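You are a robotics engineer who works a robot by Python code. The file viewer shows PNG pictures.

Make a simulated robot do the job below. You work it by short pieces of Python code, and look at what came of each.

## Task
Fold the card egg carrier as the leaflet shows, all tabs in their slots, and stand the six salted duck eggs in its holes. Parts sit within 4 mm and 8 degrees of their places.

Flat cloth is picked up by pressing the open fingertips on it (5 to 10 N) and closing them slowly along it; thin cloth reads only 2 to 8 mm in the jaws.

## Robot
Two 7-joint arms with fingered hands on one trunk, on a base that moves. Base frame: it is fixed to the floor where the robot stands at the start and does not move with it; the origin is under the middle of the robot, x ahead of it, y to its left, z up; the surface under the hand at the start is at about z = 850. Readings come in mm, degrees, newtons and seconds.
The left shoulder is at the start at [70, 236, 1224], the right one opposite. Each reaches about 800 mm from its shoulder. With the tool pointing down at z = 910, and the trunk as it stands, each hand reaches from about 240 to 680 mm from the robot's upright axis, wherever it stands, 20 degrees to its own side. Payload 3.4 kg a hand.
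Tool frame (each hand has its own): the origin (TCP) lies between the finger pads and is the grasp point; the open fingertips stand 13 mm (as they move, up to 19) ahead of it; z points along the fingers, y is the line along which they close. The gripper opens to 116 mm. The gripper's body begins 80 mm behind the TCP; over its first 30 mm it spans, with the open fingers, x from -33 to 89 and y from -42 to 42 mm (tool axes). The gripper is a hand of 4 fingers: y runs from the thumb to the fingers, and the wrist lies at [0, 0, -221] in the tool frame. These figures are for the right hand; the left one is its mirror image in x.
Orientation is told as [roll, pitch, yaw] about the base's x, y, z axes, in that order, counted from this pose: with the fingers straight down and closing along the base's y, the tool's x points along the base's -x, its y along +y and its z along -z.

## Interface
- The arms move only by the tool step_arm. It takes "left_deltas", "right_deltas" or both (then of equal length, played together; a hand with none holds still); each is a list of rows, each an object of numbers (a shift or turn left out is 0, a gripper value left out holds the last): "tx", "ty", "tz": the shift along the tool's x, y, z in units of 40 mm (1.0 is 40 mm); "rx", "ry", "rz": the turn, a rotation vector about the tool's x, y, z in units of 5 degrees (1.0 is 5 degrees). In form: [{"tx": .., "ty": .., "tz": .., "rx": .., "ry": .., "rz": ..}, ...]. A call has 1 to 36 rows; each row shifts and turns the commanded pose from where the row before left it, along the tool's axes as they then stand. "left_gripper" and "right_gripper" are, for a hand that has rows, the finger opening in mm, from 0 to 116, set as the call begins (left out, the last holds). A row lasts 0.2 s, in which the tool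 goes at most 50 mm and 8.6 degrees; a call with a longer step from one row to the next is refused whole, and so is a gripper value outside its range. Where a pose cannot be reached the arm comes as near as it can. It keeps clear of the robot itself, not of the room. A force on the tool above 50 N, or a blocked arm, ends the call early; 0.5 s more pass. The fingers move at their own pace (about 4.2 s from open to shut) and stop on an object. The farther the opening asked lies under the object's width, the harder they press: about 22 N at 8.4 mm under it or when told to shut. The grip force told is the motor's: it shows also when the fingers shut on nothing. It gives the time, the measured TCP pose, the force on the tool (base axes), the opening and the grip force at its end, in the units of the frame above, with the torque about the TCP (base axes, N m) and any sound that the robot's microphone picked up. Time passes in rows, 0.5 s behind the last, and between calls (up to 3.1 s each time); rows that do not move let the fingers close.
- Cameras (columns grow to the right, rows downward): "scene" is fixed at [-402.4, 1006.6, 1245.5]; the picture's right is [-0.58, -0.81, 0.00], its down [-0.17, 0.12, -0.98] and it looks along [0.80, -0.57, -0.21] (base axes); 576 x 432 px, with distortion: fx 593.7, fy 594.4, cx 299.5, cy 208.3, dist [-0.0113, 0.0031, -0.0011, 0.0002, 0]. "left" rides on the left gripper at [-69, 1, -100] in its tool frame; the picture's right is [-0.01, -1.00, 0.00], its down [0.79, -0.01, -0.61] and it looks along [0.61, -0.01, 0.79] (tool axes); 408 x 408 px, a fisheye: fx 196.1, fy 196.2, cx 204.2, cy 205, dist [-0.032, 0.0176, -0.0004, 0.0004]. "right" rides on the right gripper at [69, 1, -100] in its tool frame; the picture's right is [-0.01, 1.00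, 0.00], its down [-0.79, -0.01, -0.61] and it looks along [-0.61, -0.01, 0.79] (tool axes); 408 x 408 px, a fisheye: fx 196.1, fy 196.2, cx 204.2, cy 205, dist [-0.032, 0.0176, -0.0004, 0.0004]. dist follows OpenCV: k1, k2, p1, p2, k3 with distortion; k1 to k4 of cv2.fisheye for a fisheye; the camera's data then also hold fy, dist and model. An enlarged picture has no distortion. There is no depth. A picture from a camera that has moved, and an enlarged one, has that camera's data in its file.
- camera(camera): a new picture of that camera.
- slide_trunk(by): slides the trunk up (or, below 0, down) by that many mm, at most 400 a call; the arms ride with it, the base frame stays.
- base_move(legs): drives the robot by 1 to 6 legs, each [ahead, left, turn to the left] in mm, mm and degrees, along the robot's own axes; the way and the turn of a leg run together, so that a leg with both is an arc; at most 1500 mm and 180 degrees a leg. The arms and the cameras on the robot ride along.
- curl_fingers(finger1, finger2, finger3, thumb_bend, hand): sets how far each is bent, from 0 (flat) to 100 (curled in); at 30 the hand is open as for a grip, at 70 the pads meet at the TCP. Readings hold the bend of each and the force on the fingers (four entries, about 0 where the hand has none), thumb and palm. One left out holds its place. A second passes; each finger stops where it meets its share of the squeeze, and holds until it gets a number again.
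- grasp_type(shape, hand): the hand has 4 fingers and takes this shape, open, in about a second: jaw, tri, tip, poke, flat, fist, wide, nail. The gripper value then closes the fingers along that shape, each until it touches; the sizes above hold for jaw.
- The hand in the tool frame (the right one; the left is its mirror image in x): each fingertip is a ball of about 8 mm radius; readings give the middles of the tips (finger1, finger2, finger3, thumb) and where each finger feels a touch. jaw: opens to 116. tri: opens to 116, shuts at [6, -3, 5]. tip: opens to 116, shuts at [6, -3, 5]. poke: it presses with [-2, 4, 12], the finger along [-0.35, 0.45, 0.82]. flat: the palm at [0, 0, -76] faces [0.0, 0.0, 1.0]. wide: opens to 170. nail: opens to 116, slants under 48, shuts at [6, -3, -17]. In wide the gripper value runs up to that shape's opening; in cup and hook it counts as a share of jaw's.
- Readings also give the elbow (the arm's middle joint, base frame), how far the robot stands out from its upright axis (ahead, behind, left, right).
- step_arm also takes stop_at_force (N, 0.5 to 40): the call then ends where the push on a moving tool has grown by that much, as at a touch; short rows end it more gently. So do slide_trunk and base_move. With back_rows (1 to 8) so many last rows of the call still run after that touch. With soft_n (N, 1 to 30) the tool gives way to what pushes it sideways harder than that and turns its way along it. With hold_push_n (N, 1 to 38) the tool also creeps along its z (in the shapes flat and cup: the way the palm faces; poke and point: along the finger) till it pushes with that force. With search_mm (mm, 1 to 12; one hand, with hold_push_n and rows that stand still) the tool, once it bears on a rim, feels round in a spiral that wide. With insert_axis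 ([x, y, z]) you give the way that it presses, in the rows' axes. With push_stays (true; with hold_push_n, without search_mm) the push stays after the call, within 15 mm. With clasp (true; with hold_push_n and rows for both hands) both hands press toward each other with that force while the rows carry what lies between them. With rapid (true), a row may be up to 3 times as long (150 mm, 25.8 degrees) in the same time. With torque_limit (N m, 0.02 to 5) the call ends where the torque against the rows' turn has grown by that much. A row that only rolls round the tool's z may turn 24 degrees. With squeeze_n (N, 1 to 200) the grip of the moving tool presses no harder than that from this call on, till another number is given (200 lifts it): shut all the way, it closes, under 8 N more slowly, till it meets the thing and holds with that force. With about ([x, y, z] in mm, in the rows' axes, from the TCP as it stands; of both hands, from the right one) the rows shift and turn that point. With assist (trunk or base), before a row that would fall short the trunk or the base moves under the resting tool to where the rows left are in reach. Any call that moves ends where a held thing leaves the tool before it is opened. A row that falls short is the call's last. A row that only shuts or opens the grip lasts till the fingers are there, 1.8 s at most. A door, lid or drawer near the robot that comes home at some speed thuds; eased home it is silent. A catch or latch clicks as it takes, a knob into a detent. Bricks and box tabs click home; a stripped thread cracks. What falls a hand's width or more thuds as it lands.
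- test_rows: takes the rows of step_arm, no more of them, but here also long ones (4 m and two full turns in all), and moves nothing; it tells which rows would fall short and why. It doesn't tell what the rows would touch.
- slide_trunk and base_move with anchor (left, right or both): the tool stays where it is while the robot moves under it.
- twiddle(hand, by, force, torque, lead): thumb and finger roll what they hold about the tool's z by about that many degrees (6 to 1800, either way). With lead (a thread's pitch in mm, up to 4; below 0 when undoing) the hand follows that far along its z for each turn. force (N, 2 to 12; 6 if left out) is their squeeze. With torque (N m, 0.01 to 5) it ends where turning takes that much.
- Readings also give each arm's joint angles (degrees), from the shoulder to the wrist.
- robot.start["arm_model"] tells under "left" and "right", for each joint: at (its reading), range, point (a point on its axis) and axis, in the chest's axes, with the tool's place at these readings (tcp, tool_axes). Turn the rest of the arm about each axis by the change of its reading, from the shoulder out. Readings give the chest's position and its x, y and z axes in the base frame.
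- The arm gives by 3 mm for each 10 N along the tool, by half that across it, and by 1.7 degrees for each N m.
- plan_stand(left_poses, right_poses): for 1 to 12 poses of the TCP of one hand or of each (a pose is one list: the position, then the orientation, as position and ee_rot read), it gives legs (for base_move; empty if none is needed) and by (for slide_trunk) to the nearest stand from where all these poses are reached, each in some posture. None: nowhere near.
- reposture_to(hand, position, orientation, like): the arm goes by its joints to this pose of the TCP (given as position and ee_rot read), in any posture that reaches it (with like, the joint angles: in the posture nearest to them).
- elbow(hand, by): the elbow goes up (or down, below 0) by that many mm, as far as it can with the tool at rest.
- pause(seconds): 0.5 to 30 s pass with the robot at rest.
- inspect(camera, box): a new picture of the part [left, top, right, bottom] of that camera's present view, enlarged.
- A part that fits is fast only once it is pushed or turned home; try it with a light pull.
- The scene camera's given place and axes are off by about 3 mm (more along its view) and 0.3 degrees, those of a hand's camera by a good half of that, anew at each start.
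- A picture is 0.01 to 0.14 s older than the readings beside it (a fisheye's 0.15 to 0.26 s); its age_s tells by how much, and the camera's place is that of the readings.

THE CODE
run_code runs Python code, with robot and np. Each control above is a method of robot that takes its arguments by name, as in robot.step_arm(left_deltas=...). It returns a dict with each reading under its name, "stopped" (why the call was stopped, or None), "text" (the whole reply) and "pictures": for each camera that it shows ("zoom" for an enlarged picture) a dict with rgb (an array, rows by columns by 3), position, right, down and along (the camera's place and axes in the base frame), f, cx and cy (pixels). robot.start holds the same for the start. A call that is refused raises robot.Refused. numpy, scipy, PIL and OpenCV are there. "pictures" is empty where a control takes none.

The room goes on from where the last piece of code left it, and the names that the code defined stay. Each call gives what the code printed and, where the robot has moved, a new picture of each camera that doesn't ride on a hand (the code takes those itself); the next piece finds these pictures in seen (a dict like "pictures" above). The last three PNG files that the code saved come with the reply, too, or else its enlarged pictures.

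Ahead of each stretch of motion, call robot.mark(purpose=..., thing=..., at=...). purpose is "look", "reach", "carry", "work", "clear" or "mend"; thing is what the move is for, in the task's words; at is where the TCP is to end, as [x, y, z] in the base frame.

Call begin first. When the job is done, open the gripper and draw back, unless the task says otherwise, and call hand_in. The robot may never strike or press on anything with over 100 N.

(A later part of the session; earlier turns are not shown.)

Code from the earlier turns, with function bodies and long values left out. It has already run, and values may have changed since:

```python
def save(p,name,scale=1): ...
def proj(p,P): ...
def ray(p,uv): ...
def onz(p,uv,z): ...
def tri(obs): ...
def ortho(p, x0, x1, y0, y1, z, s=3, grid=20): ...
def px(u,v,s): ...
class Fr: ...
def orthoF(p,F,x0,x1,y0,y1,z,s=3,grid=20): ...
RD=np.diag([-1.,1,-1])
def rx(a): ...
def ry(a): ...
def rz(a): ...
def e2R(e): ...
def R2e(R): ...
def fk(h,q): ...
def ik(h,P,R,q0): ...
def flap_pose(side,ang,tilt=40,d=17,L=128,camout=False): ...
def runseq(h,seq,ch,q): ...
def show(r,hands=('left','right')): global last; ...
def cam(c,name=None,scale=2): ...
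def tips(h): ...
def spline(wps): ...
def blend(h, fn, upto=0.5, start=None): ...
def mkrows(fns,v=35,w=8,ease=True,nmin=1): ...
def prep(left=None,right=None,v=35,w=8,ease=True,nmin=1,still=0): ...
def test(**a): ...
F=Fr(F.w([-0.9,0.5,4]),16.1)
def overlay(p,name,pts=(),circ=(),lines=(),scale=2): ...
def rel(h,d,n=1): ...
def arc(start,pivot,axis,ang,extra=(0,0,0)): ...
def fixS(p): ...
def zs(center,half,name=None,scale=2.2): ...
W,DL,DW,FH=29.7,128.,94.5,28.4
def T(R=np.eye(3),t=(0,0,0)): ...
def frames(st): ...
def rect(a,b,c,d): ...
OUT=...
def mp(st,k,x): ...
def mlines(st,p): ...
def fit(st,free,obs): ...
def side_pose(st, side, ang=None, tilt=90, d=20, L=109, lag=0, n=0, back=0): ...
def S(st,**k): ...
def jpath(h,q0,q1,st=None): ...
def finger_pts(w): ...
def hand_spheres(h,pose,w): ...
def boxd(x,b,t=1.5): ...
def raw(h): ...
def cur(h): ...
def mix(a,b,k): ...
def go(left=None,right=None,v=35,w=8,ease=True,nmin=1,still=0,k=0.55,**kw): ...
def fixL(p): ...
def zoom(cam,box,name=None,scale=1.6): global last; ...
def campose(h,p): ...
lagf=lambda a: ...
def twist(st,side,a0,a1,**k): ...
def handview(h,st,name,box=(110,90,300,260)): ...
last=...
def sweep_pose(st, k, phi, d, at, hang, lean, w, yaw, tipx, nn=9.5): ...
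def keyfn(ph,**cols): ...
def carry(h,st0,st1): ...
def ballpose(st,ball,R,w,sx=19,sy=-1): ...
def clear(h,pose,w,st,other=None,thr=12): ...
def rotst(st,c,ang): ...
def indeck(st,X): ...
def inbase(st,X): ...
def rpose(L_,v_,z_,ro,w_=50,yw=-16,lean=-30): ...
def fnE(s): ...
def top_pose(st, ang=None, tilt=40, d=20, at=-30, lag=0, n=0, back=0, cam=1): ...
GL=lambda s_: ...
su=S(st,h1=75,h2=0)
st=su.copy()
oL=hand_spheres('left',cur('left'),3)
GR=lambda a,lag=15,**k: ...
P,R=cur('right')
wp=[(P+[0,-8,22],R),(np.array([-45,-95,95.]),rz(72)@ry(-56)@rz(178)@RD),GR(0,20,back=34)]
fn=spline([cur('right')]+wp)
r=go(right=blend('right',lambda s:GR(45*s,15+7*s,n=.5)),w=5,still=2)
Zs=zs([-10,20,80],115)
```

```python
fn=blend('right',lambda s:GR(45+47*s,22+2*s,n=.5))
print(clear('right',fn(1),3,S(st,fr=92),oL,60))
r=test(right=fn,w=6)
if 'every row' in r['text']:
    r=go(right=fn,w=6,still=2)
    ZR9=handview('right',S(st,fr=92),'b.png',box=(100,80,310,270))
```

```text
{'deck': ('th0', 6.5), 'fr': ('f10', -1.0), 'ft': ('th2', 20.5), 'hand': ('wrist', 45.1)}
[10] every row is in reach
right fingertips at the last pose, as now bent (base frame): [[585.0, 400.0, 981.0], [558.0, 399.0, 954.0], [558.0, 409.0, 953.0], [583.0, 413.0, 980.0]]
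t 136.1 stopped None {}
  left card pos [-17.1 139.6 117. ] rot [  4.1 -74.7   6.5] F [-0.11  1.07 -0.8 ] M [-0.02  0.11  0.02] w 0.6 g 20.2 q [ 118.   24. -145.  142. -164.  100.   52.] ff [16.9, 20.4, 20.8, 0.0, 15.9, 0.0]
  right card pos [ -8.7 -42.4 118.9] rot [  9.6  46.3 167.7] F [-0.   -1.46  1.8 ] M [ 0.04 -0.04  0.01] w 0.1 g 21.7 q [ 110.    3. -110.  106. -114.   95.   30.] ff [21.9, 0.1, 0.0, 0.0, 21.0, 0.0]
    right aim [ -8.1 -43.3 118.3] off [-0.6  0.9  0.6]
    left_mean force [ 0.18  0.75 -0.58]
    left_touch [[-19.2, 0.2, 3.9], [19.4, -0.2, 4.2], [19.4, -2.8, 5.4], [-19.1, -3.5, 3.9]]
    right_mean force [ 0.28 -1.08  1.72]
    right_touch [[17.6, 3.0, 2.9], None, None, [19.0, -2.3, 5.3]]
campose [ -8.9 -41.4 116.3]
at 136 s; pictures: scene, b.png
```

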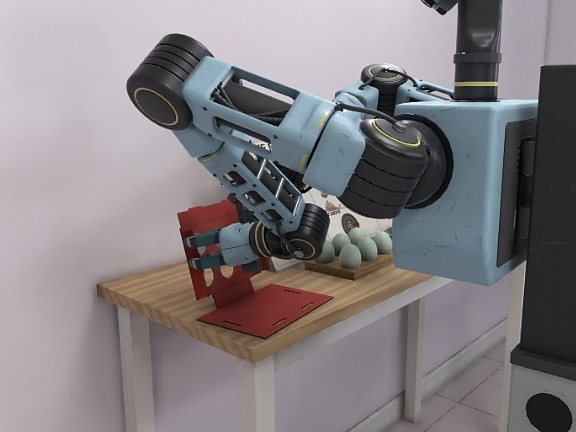

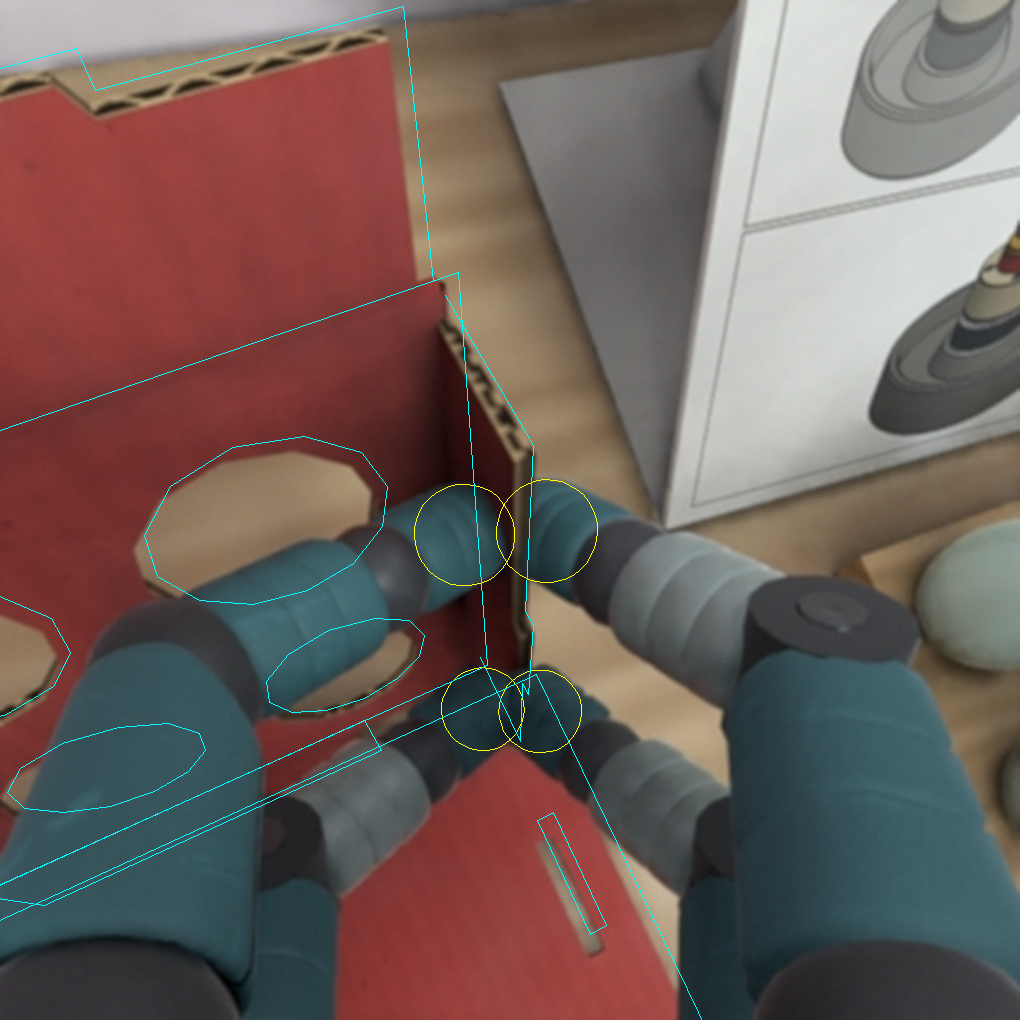

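```python
def pswR(o,n,hang,w_,L_=100,tilt=60):
    M=frames(st)['deck']; R=M[:3,:3]@rx(-hang)@ry(90)@rx(tilt)@rz(-90)@RD
    return mp(st,'deck',(L_,-DW-o,n))-R@np.array([19,-(w_/2+8),5.]),R
print(indeck(st,tips('right')))
kf=keyfn([116,96,76,56,34,12],o=[-17,-12,-1,17,32,38],n=[12,21,34,38,30,21],L=[100,98,92,82,72,66])
fnF=blend('right',lambda s:(lambda k:pswR(k['o'],k['n'],k['ph'],20,k['L']))(kf(s)),.25)
for s in np.linspace(0,1,11): print(round(s,2),fnF(s)[0].round(),clear('right',fnF(s),20,S(st,fr=48),oL,20))
for o,n,f in ((9,23,90),(-6,21,130),(-20,11,174)): print(clear('right',pswR(o,n,12,20 if f<170 else 5,66),20 if f<170 else 5,S(st,fr=f),oL,20))
r=test(right=fnF,w=7)
```

```text
[[100.7 -98.4  25.4]
 [ 66.9 -90.2  41.7]
 [ 67.1 -80.4  36.4]
 [ 99.8 -86.6  19.7]]
0.0 [ -8. -43. 119.] {'deck': ('th0', 3.2), 'fr': ('f10', -1.4), 'ft': ('th2', 18.5)}
0.1 [-10. -48. 119.] {'deck': ('th0', 7.0), 'fr': ('f10', -5.8)}
0.2 [-11. -55. 118.] {'deck': ('th0', 11.6), 'fr': ('f10', -5.1)}
0.3 [-15. -63. 117.] {'deck': ('th0', 18.6), 'fr': ('f10', -0.8)}
0.4 [-17. -71. 114.] {'fr': ('f10', 4.2)}
0.5 [-17. -81. 109.] {'fr': ('th0', 9.4)}
0.6 [-14. -91. 103.] {'fr': ('th0', 6.0)}
0.7 [ -8. -98.  96.] {'fr': ('th0', 4.1)}
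0.8 [   0. -103.   89.] {'fr': ('th0', 4.5)}
0.9 [   8. -105.   84.] {'fr': ('th0', 6.1)}
1.0 [  15. -103.   79.] {'fr': ('th0', 7.9), 'leaflet': ('f24', 6.3)}
{'deck': ('f10', 11.7), 'fr': ('th0', -0.5), 'leaflet': ('f24', 16.8)}
{'deck': ('f10', 4.8), 'fr': ('th0', -0.6)}
{'deck': ('f20', -3.0), 'fr': ('f20', -2.9)}
[17] every row is in reach
right fingertips at the last pose, as now bent (base frame): [[615.0, 370.0, 942.0], [610.0, 348.0, 911.0], [600.0, 346.0, 914.0], [603.0, 366.0, 945.0]]
at 136 s; pictures: scene
```

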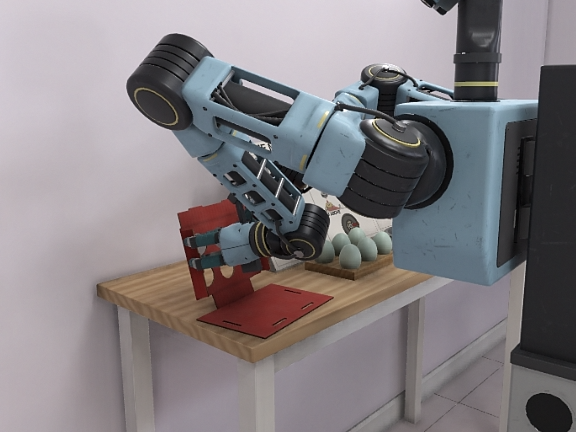

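```python
kf=keyfn([116,96,76,56,37,20],o=[-17,-11,0,17,31,35],n=[12,21,34,39,32,21],L=[100,98,92,82,72,67])
fnF=blend('right',lambda s:(lambda k:pswR(k['o'],k['n'],k['ph'],20,k['L']))(kf(s)),.25)
print(clear('right',fnF(1),20,S(st,fr=48),oL,30))
r=go(right=fnF,w=7,right_gripper=20,still=1)
print(indeck(st,tips('right')))
ZR9=handview('right',S(st,fr=48),'b.png',box=(100,80,310,270))
Zs=zs([-10,-20,50],70); overlay(Zs,'a.png',lines=mlines(S(st,fr=48),Zs),scale=2.2)
```

```text
{'fr': ('th0', 4.9), 'leaflet': ('f24', 15.3)}
t 139.8 stopped None {}
  left card pos [-18.1 138.2 116.9] rot [  4.3 -74.7   6.3] F [-0.21  0.37  0.8 ] M [-0.04  0.1  -0.01] w 0.5 g 20.1 q [ 118.   24. -145.  142. -164.  100.   52.] ff [16.9, 20.4, 21.0, 0.0, 16.4, 0.0]
  right card pos [  12.  -103.1   80.4] rot [ -23.7   52.2 -124.1] F [0.59 0.25 0.6 ] M [0.03 0.02 0.01] w 20.9 g 0.1 q [  87.   55. -102.  100.  -41.   40. -143.] ff [0.1, 0.0, 0.0, 0.0, 0.1, 0.1]
    right aim [  12.6 -102.6   80.7] off [-0.6 -0.5 -0.3]
    left_touch [[-17.9, 0.0, 3.9], [18.6, -0.8, 3.9], [19.3, -3.3, 5.5], [-19.0, -3.7, 4.0]]
[[  66.8 -142.6  -12.4]
 [  34.1 -161.2   -5.9]
 [  34.6 -147.9   27.8]
 [  66.4 -131.1   22.3]]
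campose [  12.9 -100.9   78.7]
at 140 s; pictures: scene, b.png, a.png
```

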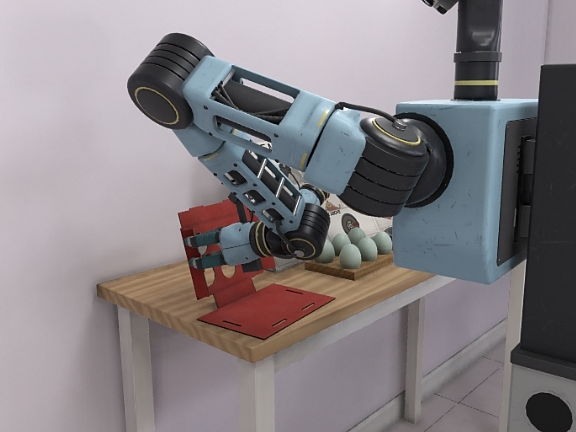

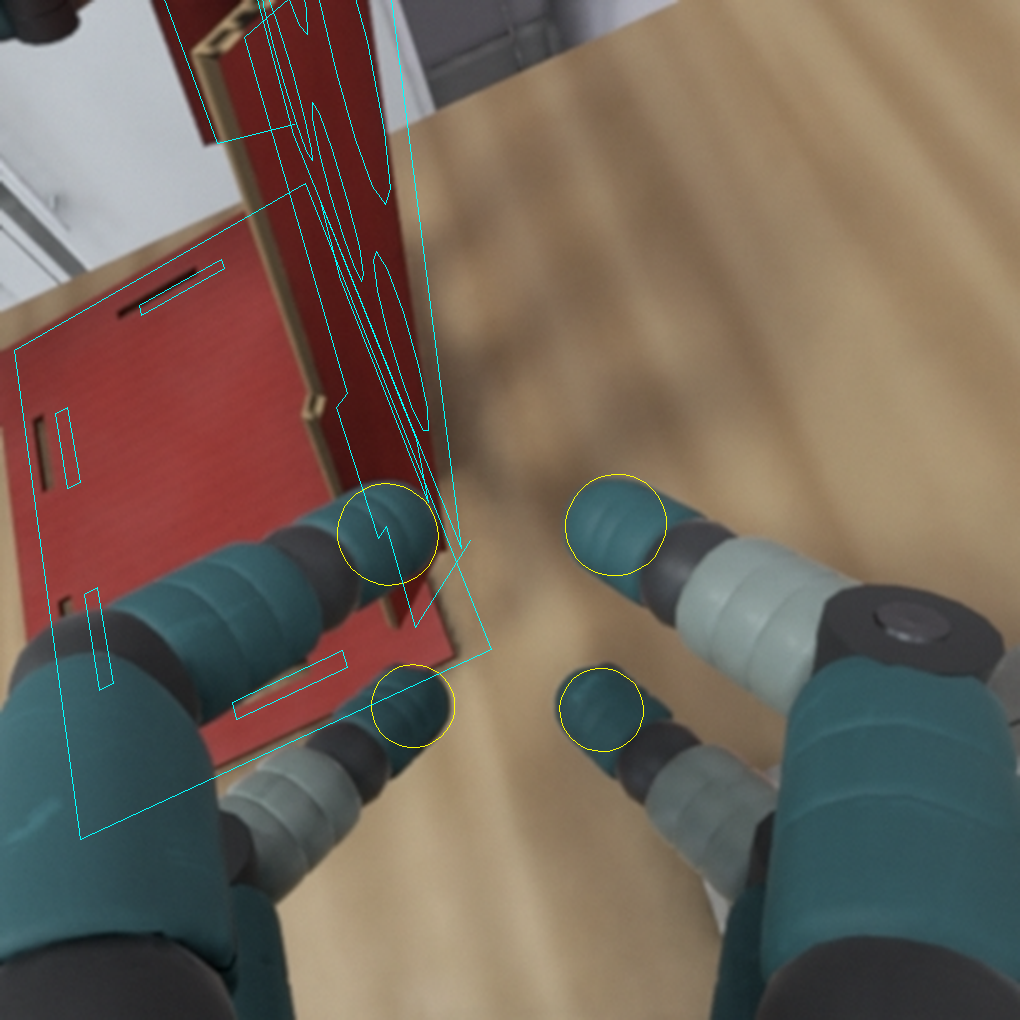

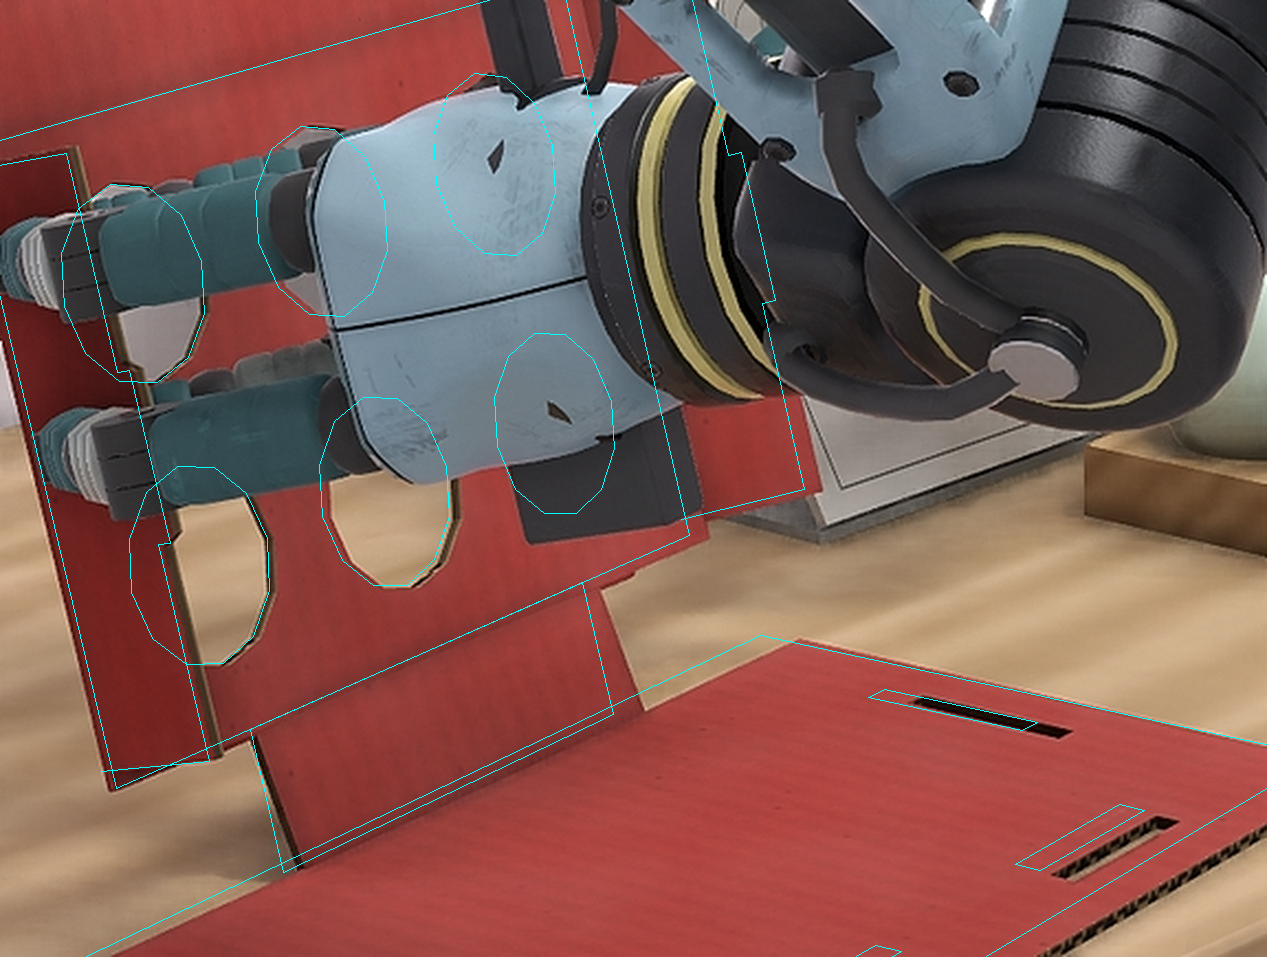

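```python
kf=keyfn([20,16,12,9],o=[35,20,7,-6],n=[22,24.5,25.5,24],w=[20,19,17,17])
fnG=blend('right',lambda s:(lambda k:pswR(k['o'],k['n'],k['ph'],k['w'],66))(kf(s)),.3)
r=go(right=fnG,v=8,right_gripper=17,still=1)
print(indeck(st,tips('right')))
ZR9=handview('right',S(st,fr=125),'a.png',box=(100,80,310,270))
L10=cam('left','b.png',2.5)
```

```text
t 141.8 stopped None {}
  left card pos [-18.2 138.5 116.9] rot [  4.6 -74.7   6.1] F [0.22 0.77 1.  ] M [-0.02  0.12  0.01] w 0.5 g 20.0 q [ 118.   24. -145.  142. -164.  100.   52.] ff [16.9, 20.7, 20.6, 0.1, 16.5, 0.0]
  right card pos [  6.7 -58.9  79.5] rot [ -26.3   54.8 -115.6] F [-0.1 -0.7 -0.1] M [0.03 0.01 0.01] w 16.7 g 0.1 q [  82.   45.  -97.   90.  -36.   48. -152.] ff [0.0, 0.1, 0.1, 0.0, 0.8, 0.0]
    right aim [  6.9 -59.   80. ] off [-0.1  0.1 -0.5]
    left_touch [[-18.9, 0.0, 4.2], [19.1, 0.2, 3.5], [19.0, -2.9, 4.9], [-19.0, -2.8, 2.6]]
    right_touch [None, None, None, [21.9, -32.8, -6.1]]
[[  66.2  -93.6   -8.4]
 [  32.7 -112.7   -4.7]
 [  32.6 -107.    26.3]
 [  66.   -88.7   24.9]]
campose [  8.3 -58.4  79.1]
at 142 s; pictures: scene, a.png, b.png
```

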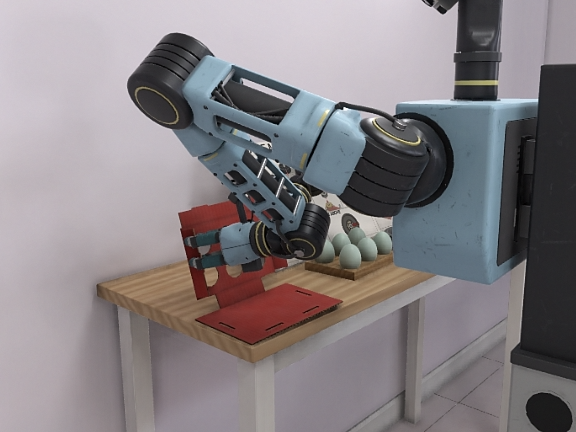

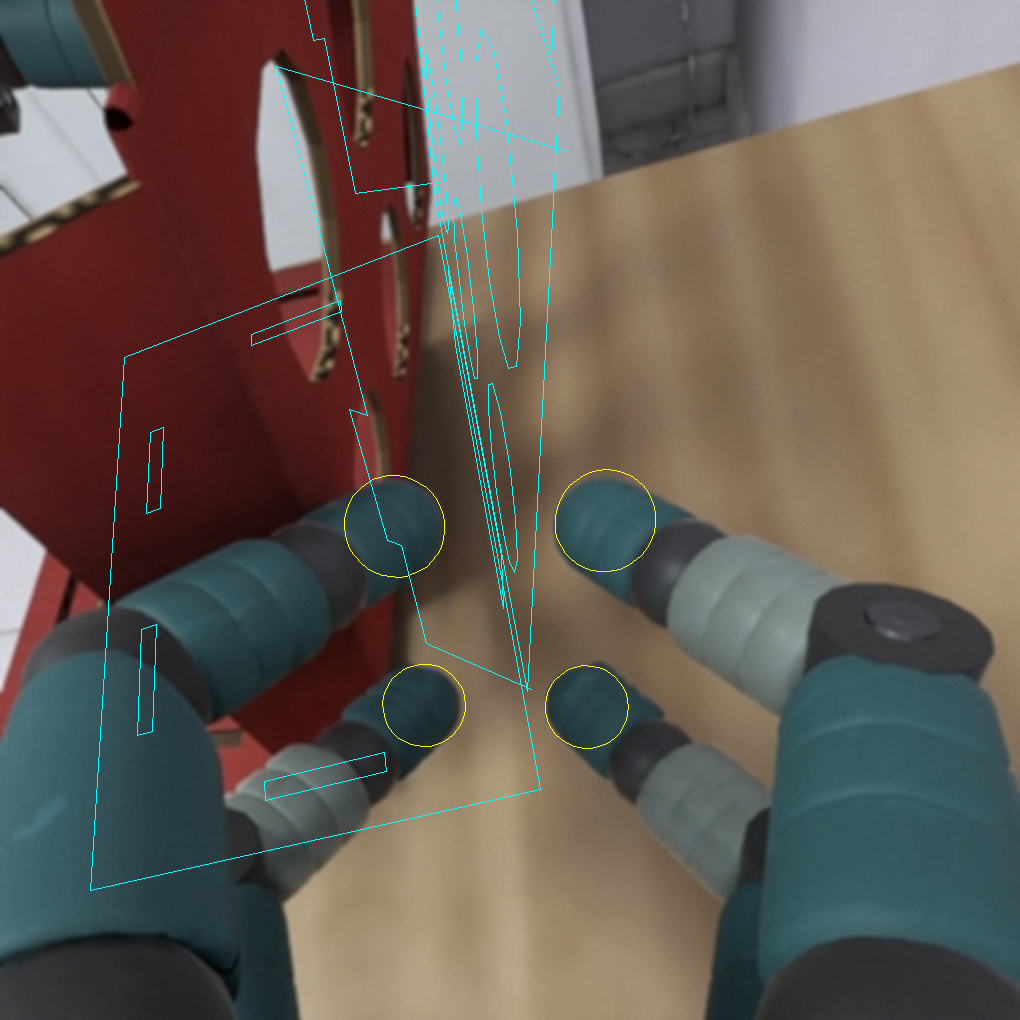

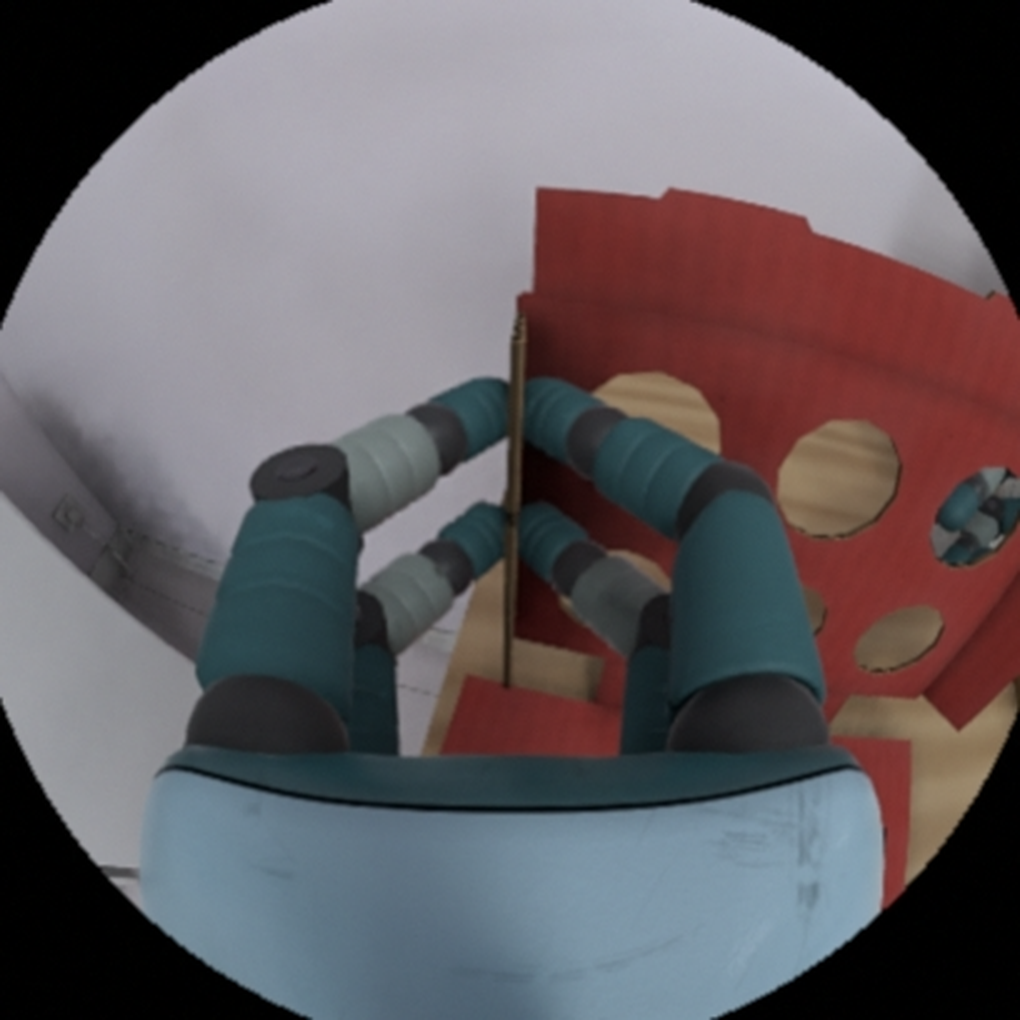

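```python
GT=lambda s_,a,lag=15,**k:top_pose(s_,a,**{**dict(tilt=35,d=21,at=-46,lag=lag),**k})
sx=S(st,dy=st[2]-1.0,du=st[0]-1.5,fr=58)
wp=[pswR(22,12,10,20,74),pswR(40,10,12,22,115,52),pswR(15,4,14,22,180,50),GT(sx,0,back=34)]
fn=spline([cur('right')]+wp)
for s in np.linspace(0,1,14): print(round(s,2),fn(s)[0].round(),clear('right',fn(s),22,sx,oL,15))
r=test(right=wp,v=20,w=6)
sd=S(st,du=-12,dv=36,dy=2,h1=0,h2=0,fr=58)
def both(s):
    s_=st+(sd-st)*s; return GL(s_),GT(s_,100*s,15+10*min(1,2*s))
for s in np.linspace(0,1,5): print(clear('right',both(s)[1],3,S(st+(sd-st)*s,ft=100*s,fr=58),hand_spheres('left',both(s)[0],3),40))
runseq('right',[both(s)[1] for s in np.linspace(0,1,5)],F.l(last['chest position']),last['right_joint angles'])
```

```text
0.0 [  7. -59.  80.] {'deck': ('f10', 4.6), 'fr': ('f30', -6.3)}
0.08 [ 16. -74.  81.] {'deck': ('th0', 9.1), 'fr': ('th1', -8.2), 'leaflet': ('f25', 12.5)}
0.15 [ 24. -86.  84.] {'fr': ('th0', 3.8), 'leaflet': ('f24', 1.0)}
0.23 [ 31. -96.  95.] {'fr': ('th0', 13.2), 'leaflet': ('f24', -1.0)}
0.31 [  36. -103.  113.] {'leaflet': ('f24', 4.3)}
0.38 [  42. -105.  131.] {'leaflet': ('f24', 9.1)}
0.46 [  49. -100.  151.] {'leaflet': ('f24', 13.2)}
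0.54 [ 55. -91. 170.] {}
0.62 [ 59. -81. 185.] {}
0.69 [ 58. -70. 194.] {}
0.77 [ 56. -57. 201.] {}
0.85 [ 51. -42. 207.] {'ft': ('f30', 9.2)}
0.92 [ 44. -24. 212.] {'ft': ('f30', 12.4)}
1.0 [ 34.  -4. 213.] {'ft': ('f20', 14.9)}
[14] every row is in reach
right fingertips at the last pose, as now bent (base frame): [[607.0, 478.0, 1072.0], [618.0, 449.0, 1050.0], [588.0, 438.0, 1050.0], [576.0, 467.0, 1072.0]]
{'deck': ('f30', 11.3), 'ft': ('f30', -0.5)}
{'deck': ('f30', 9.9), 'ft': ('f30', -0.9)}
{'deck': ('f30', 8.8), 'ft': ('f30', -1.2)}
{'deck': ('f30', 8.3), 'fr': ('f35', 34.2), 'ft': ('f30', -1.2), 'leaflet': ('fin', 30.7)}
{'deck': ('f30', 5.1), 'fr': ('f36', 22.1), 'ft': ('f30', -1.2), 'table': ('f30', 8.1), 'leaflet': ('fin', 25.0)}
right [ 34.  16. 185.] [ 105.   20. -101.   75.  -49.   63. -138.] 0.0 elbow [-155. -339.  366.]
right [ 76.  17. 164.] [ 103.   20. -102.   75.  -58.   54. -142.] 0.0 elbow [-152. -339.  354.]
right [109.  16. 129.] [  99.   21. -104.   77.  -68.   42. -142.] 0.0 elbow [-150. -344.  336.]
right [130.  13.  83.] [  94.   20. -107.   75.  -77.   32. -142.] 0.0 elbow [-147. -341.  311.]
right [135.   8.  31.] [  89.   20. -111.   76.  -92.   21. -132.] 0.0 elbow [-147. -341.  287.]
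at 142 s; pictures: scene
```

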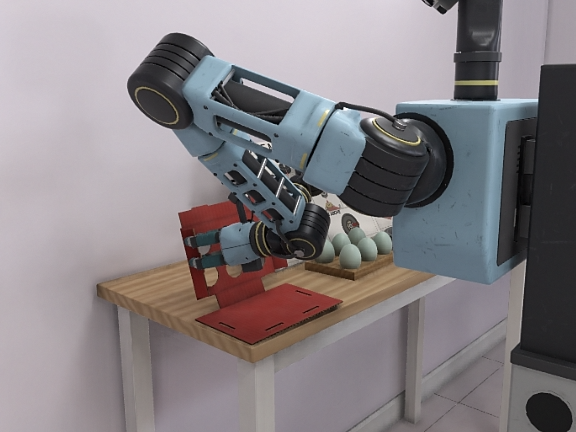

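```python
wp=[pswR(28,22,17,20,78),pswR(38,20,18,22,125,55),pswR(14,14,16,22,186,50),GT(sx,0,back=34)]
fn=spline([cur('right')]+wp)
print([clear('right',fn(s),22,sx,oL,15) for s in np.linspace(0.1,1,12)])
robot.mark(purpose='reach',thing='card egg carrier (top flap)',at=F.w(GT(sx,0)[0]).tolist())
r=go(right=wp,v=20,w=6,right_gripper=26,still=1)
ZR9=handview('right',sx,'b.png',box=(100,80,310,270))
Zs=zs([-10,20,80],115); overlay(Zs,'a.png',lines=mlines(sx,Zs),scale=2.2)
```

```text
[{'fr': ('th0', -5.6), 'leaflet': ('f24', 14.1)}, {'fr': ('th0', 4.7)}, {'fr': ('th0', 10.2)}, {'fr': ('th0', 13.5)}, {}, {}, {}, {}, {}, {'ft': ('f30', 14.0)}, {'ft': ('f30', 14.5)}, {'ft': ('f20', 14.9)}]
t 145.2 stopped None {}
  left card pos [-18.3 138.9 116.9] rot [  4.8 -74.8   5.8] F [ 0.19 -0.06 -0.5 ] M [ 0.1   0.09 -0.01] w 0.5 g 20.3 q [ 118.   24. -145.  142. -164.  100.   52.] ff [16.4, 21.3, 19.8, 0.1, 17.9, 0.0]
  right card pos [ 34.   -3.9 212. ] rot [  0.1  35.2 -85.3] F [ 0.58 -0.17  0.5 ] M [-0.03 -0.   -0.01] w 27.5 g 0.1 q [ 109.   24. -100.   78.  -48.   66. -137.] ff [0.1, 0.0, 0.0, 0.0, 0.0, 0.0]
    right aim [ 33.7  -4.2 213.1] off [ 0.4  0.3 -1.1]
    left_touch [[-18.0, -0.1, 4.6], [19.1, -0.1, 4.2], [18.1, -3.4, 5.6], [-18.9, -3.0, 4.3]]
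campose [ 34.5  -4.6 211.1]
at 145 s; pictures: scene, b.png, a.png
```

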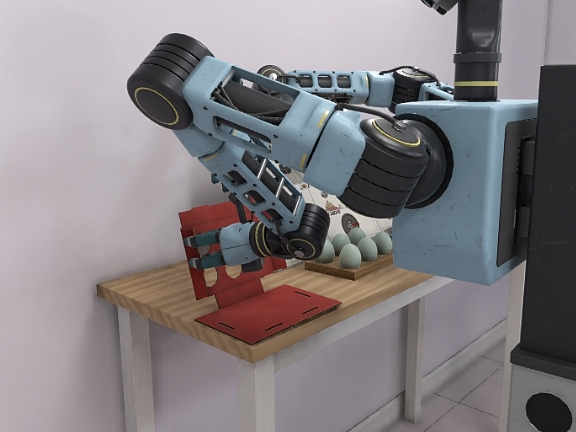

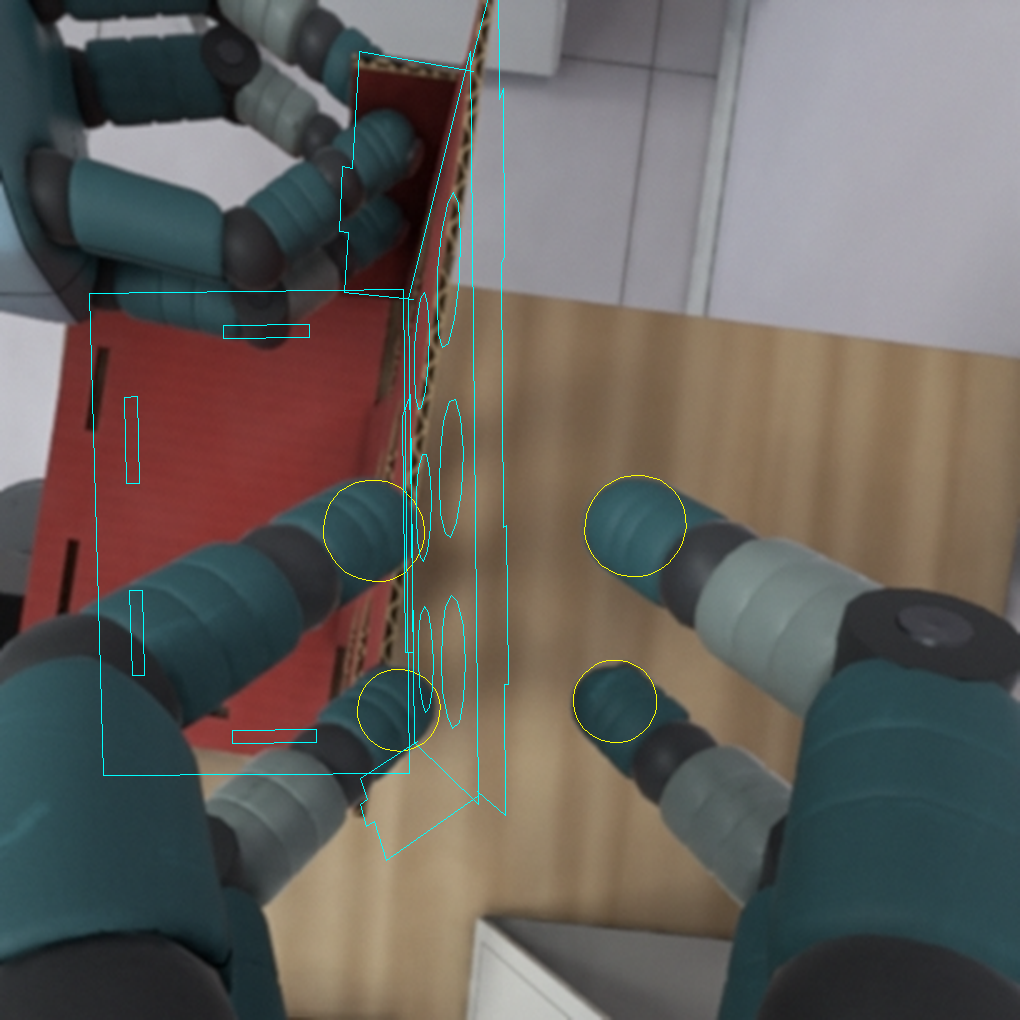

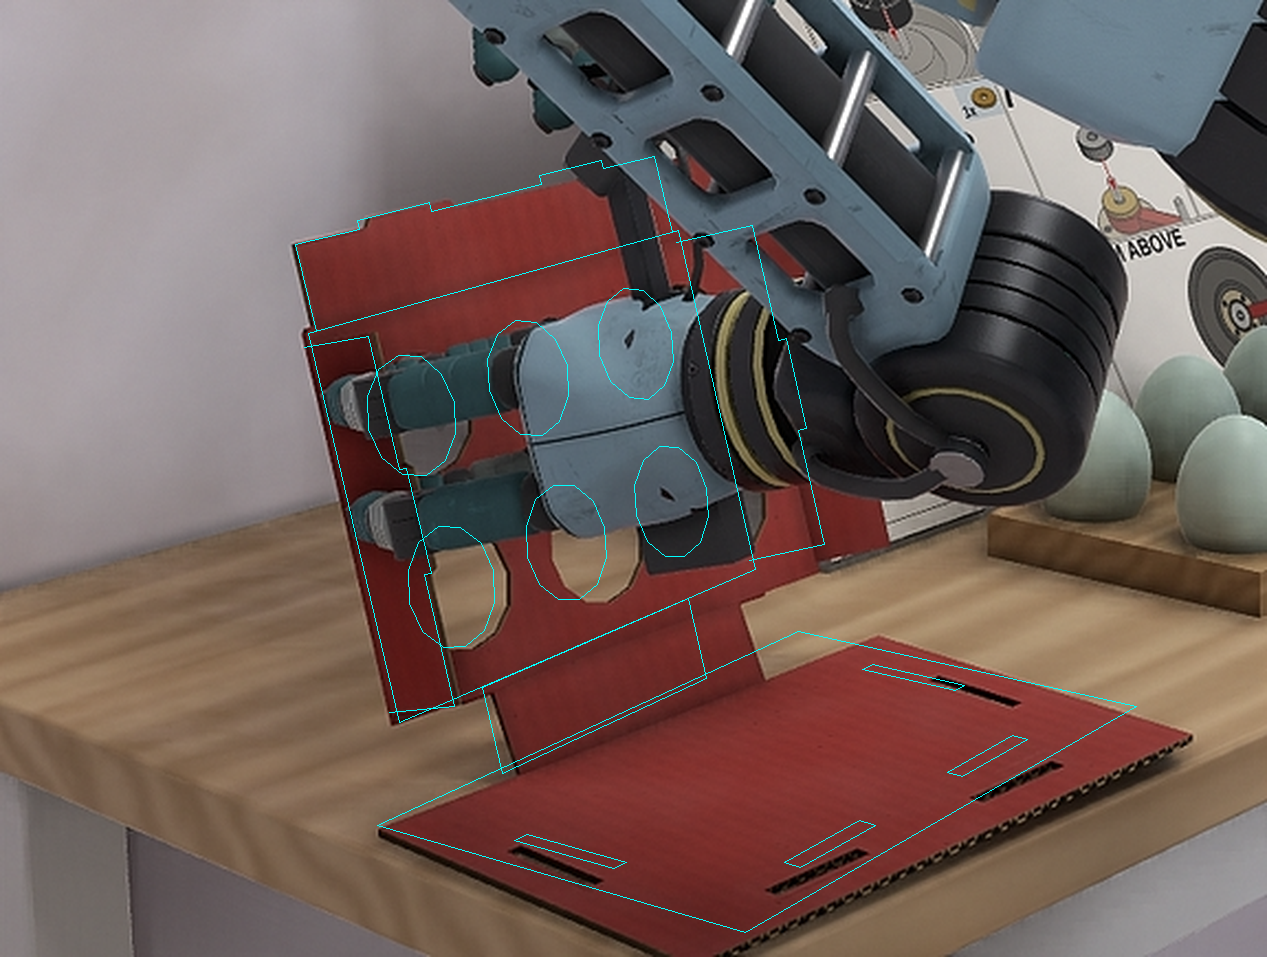

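```python
import inspect as _ins
Zs=zs([-40,30,70],62,'a.png')
ZR=zoom('right',(60,60,350,350),'b.png',2.2)
ZL=zoom('left',(60,60,350,350),'c.png',2.2)
print(Zs['rgb'].shape,ZR['rgb'].shape)
show(last)
print(list(last.keys()))
```

```text
(435, 576, 3) (408, 408, 3)
t 145.2 stopped None {}
  left card pos [-18.3 138.9 116.9] rot [  4.8 -74.8   5.8] F [ 0.19 -0.06 -0.5 ] M [ 0.1   0.09 -0.01] w 0.5 g 20.3 q [ 118.   24. -145.  142. -164.  100.   52.] ff [16.4, 21.3, 19.8, 0.1, 17.9, 0.0]
  right card pos [ 34.   -3.9 212. ] rot [  0.1  35.2 -85.3] F [ 0.58 -0.17  0.5 ] M [-0.03 -0.   -0.01] w 27.5 g 0.1 q [ 109.   24. -100.   78.  -48.   66. -137.] ff [0.1, 0.0, 0.0, 0.0, 0.0, 0.0]
['stopped', 'text', 'time_s', 'left_position', 'left_ee_rot', 'left_contact_force', 'left_moment', 'left_grip_width', 'left_grip_force', 'left_shape', 'left_bend', 'left_finger forces', 'left_fingertips', 'left_touch', 'left_joint angles', 'left_elbow', 'right_position', 'right_ee_rot', 'right_contact_force', 'right_moment', 'right_grip_width', 'right_grip_force', 'right_shape', 'right_bend', 'right_finger forces', 'right_fingertips', 'right_joint angles', 'right_elbow', "right joints allow a turn about the tool's z of", 'trunk travel left (down, up)', 'robot x, y, heading', 'stands out', 'chest position', 'chest axes', 'pictures']
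at 145 s; pictures: a.png, b.png, c.png
```

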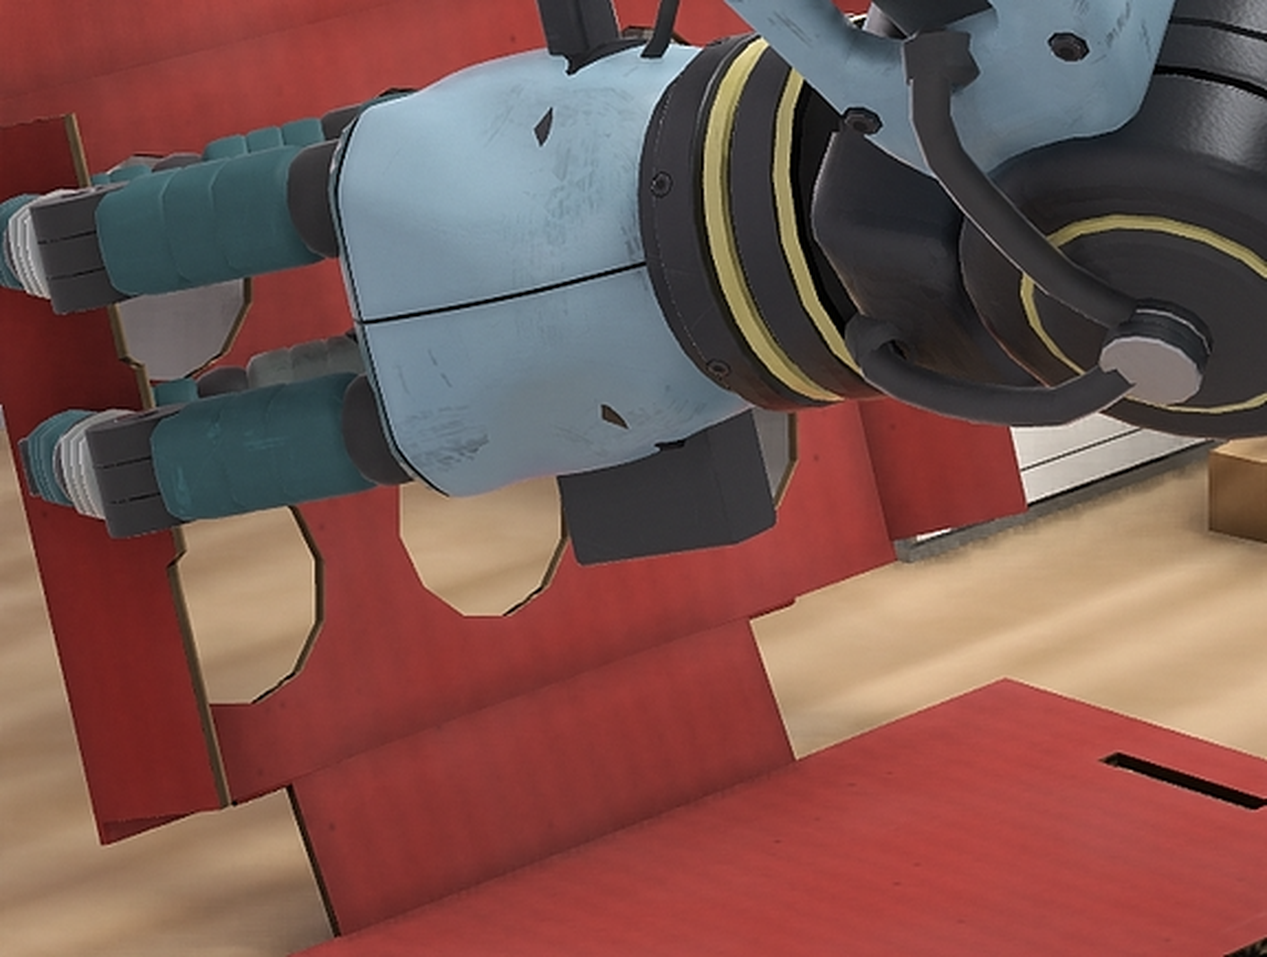

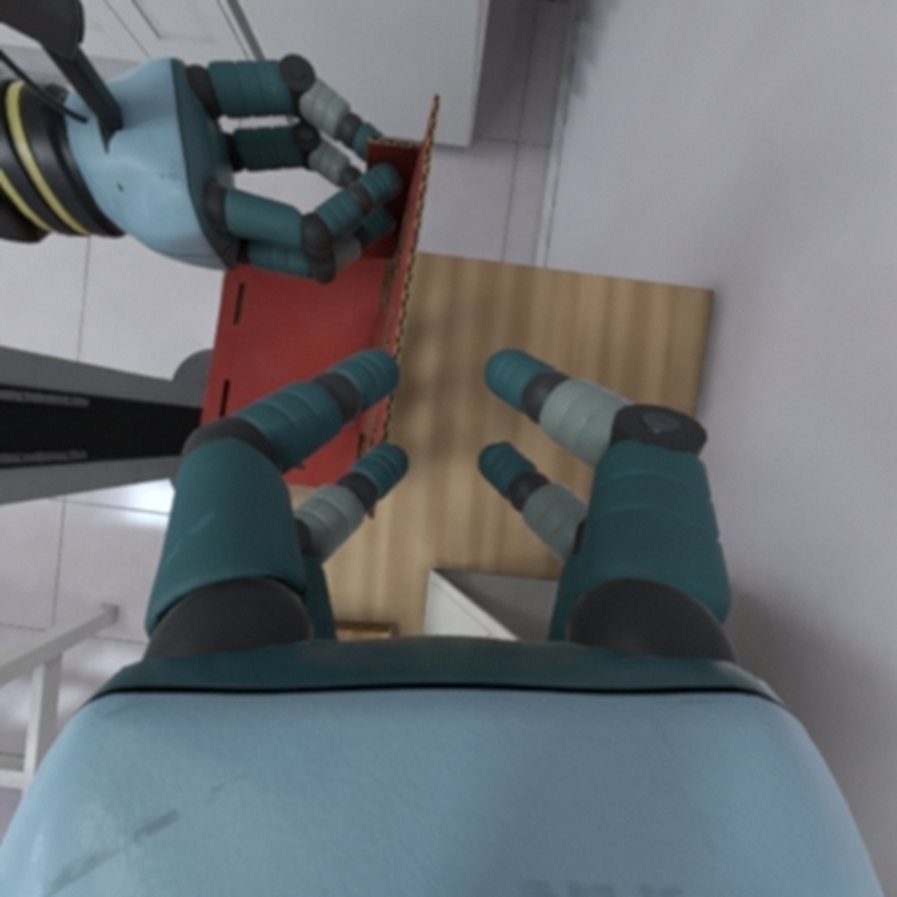

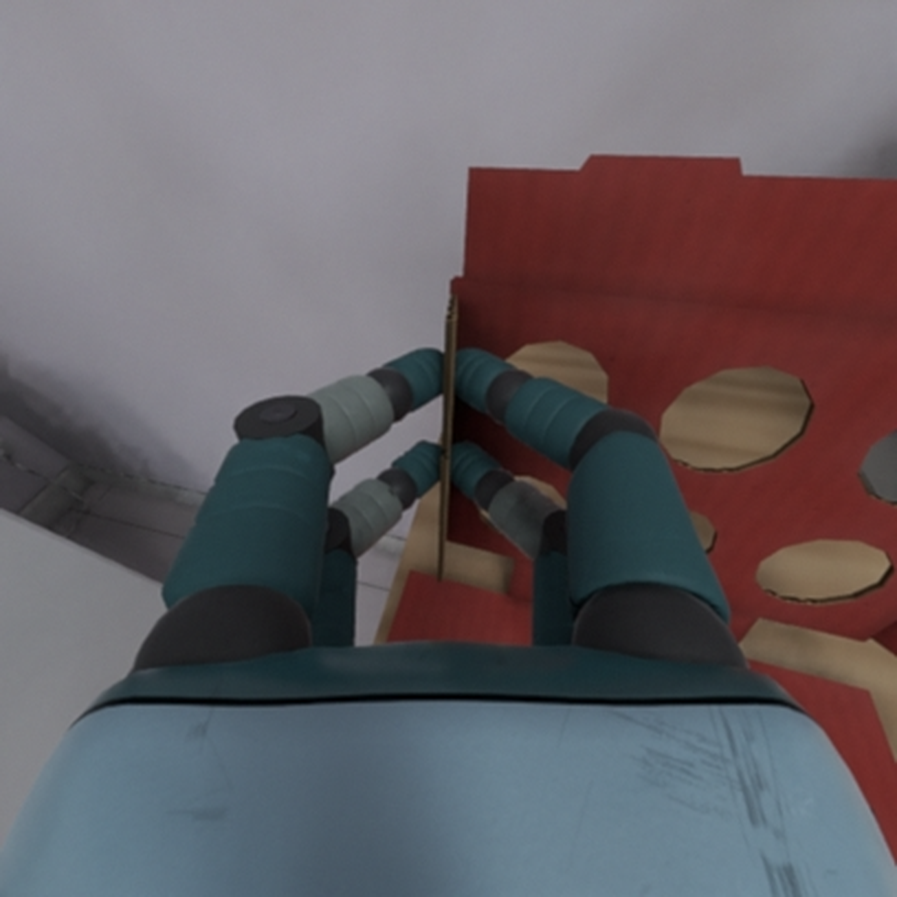

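```python
Zs=zs([-50,20,85],100,'a.png')
ZR=zoom('right',(110,80,260,260),'b.png',2.6)
ZL=zoom('left',(170,80,408,300),'c.png',2.6)
print(Zs['rgb'].shape,ZR['rgb'].shape,ZL['rgb'].shape)
print(OUT['ft'],OUT['fl'],OUT['base'][0])
```

```text
(435, 576, 3) (408, 408, 3) (408, 408, 3)
[[(0, -91), (28.4, -91), (28.4, -62), (31.4, -62), (31.4, -28), (28.4, -28), (28.4, 28), (31.4, 28), (31.4, 62), (28.4, 62), (28.4, 91), (0, 91)]] [[(4, 0), (4, 28.4), (47, 28.4), (47, 31.4), (81, 31.4), (81, 28.4), (124, 28.4), (124, 0)]] [(-146, -112.5), (0, -112.5), (0, 112.5), (-146, 112.5), (-146, -112.5)]
at 145 s; pictures: a.png, b.png, c.png
```

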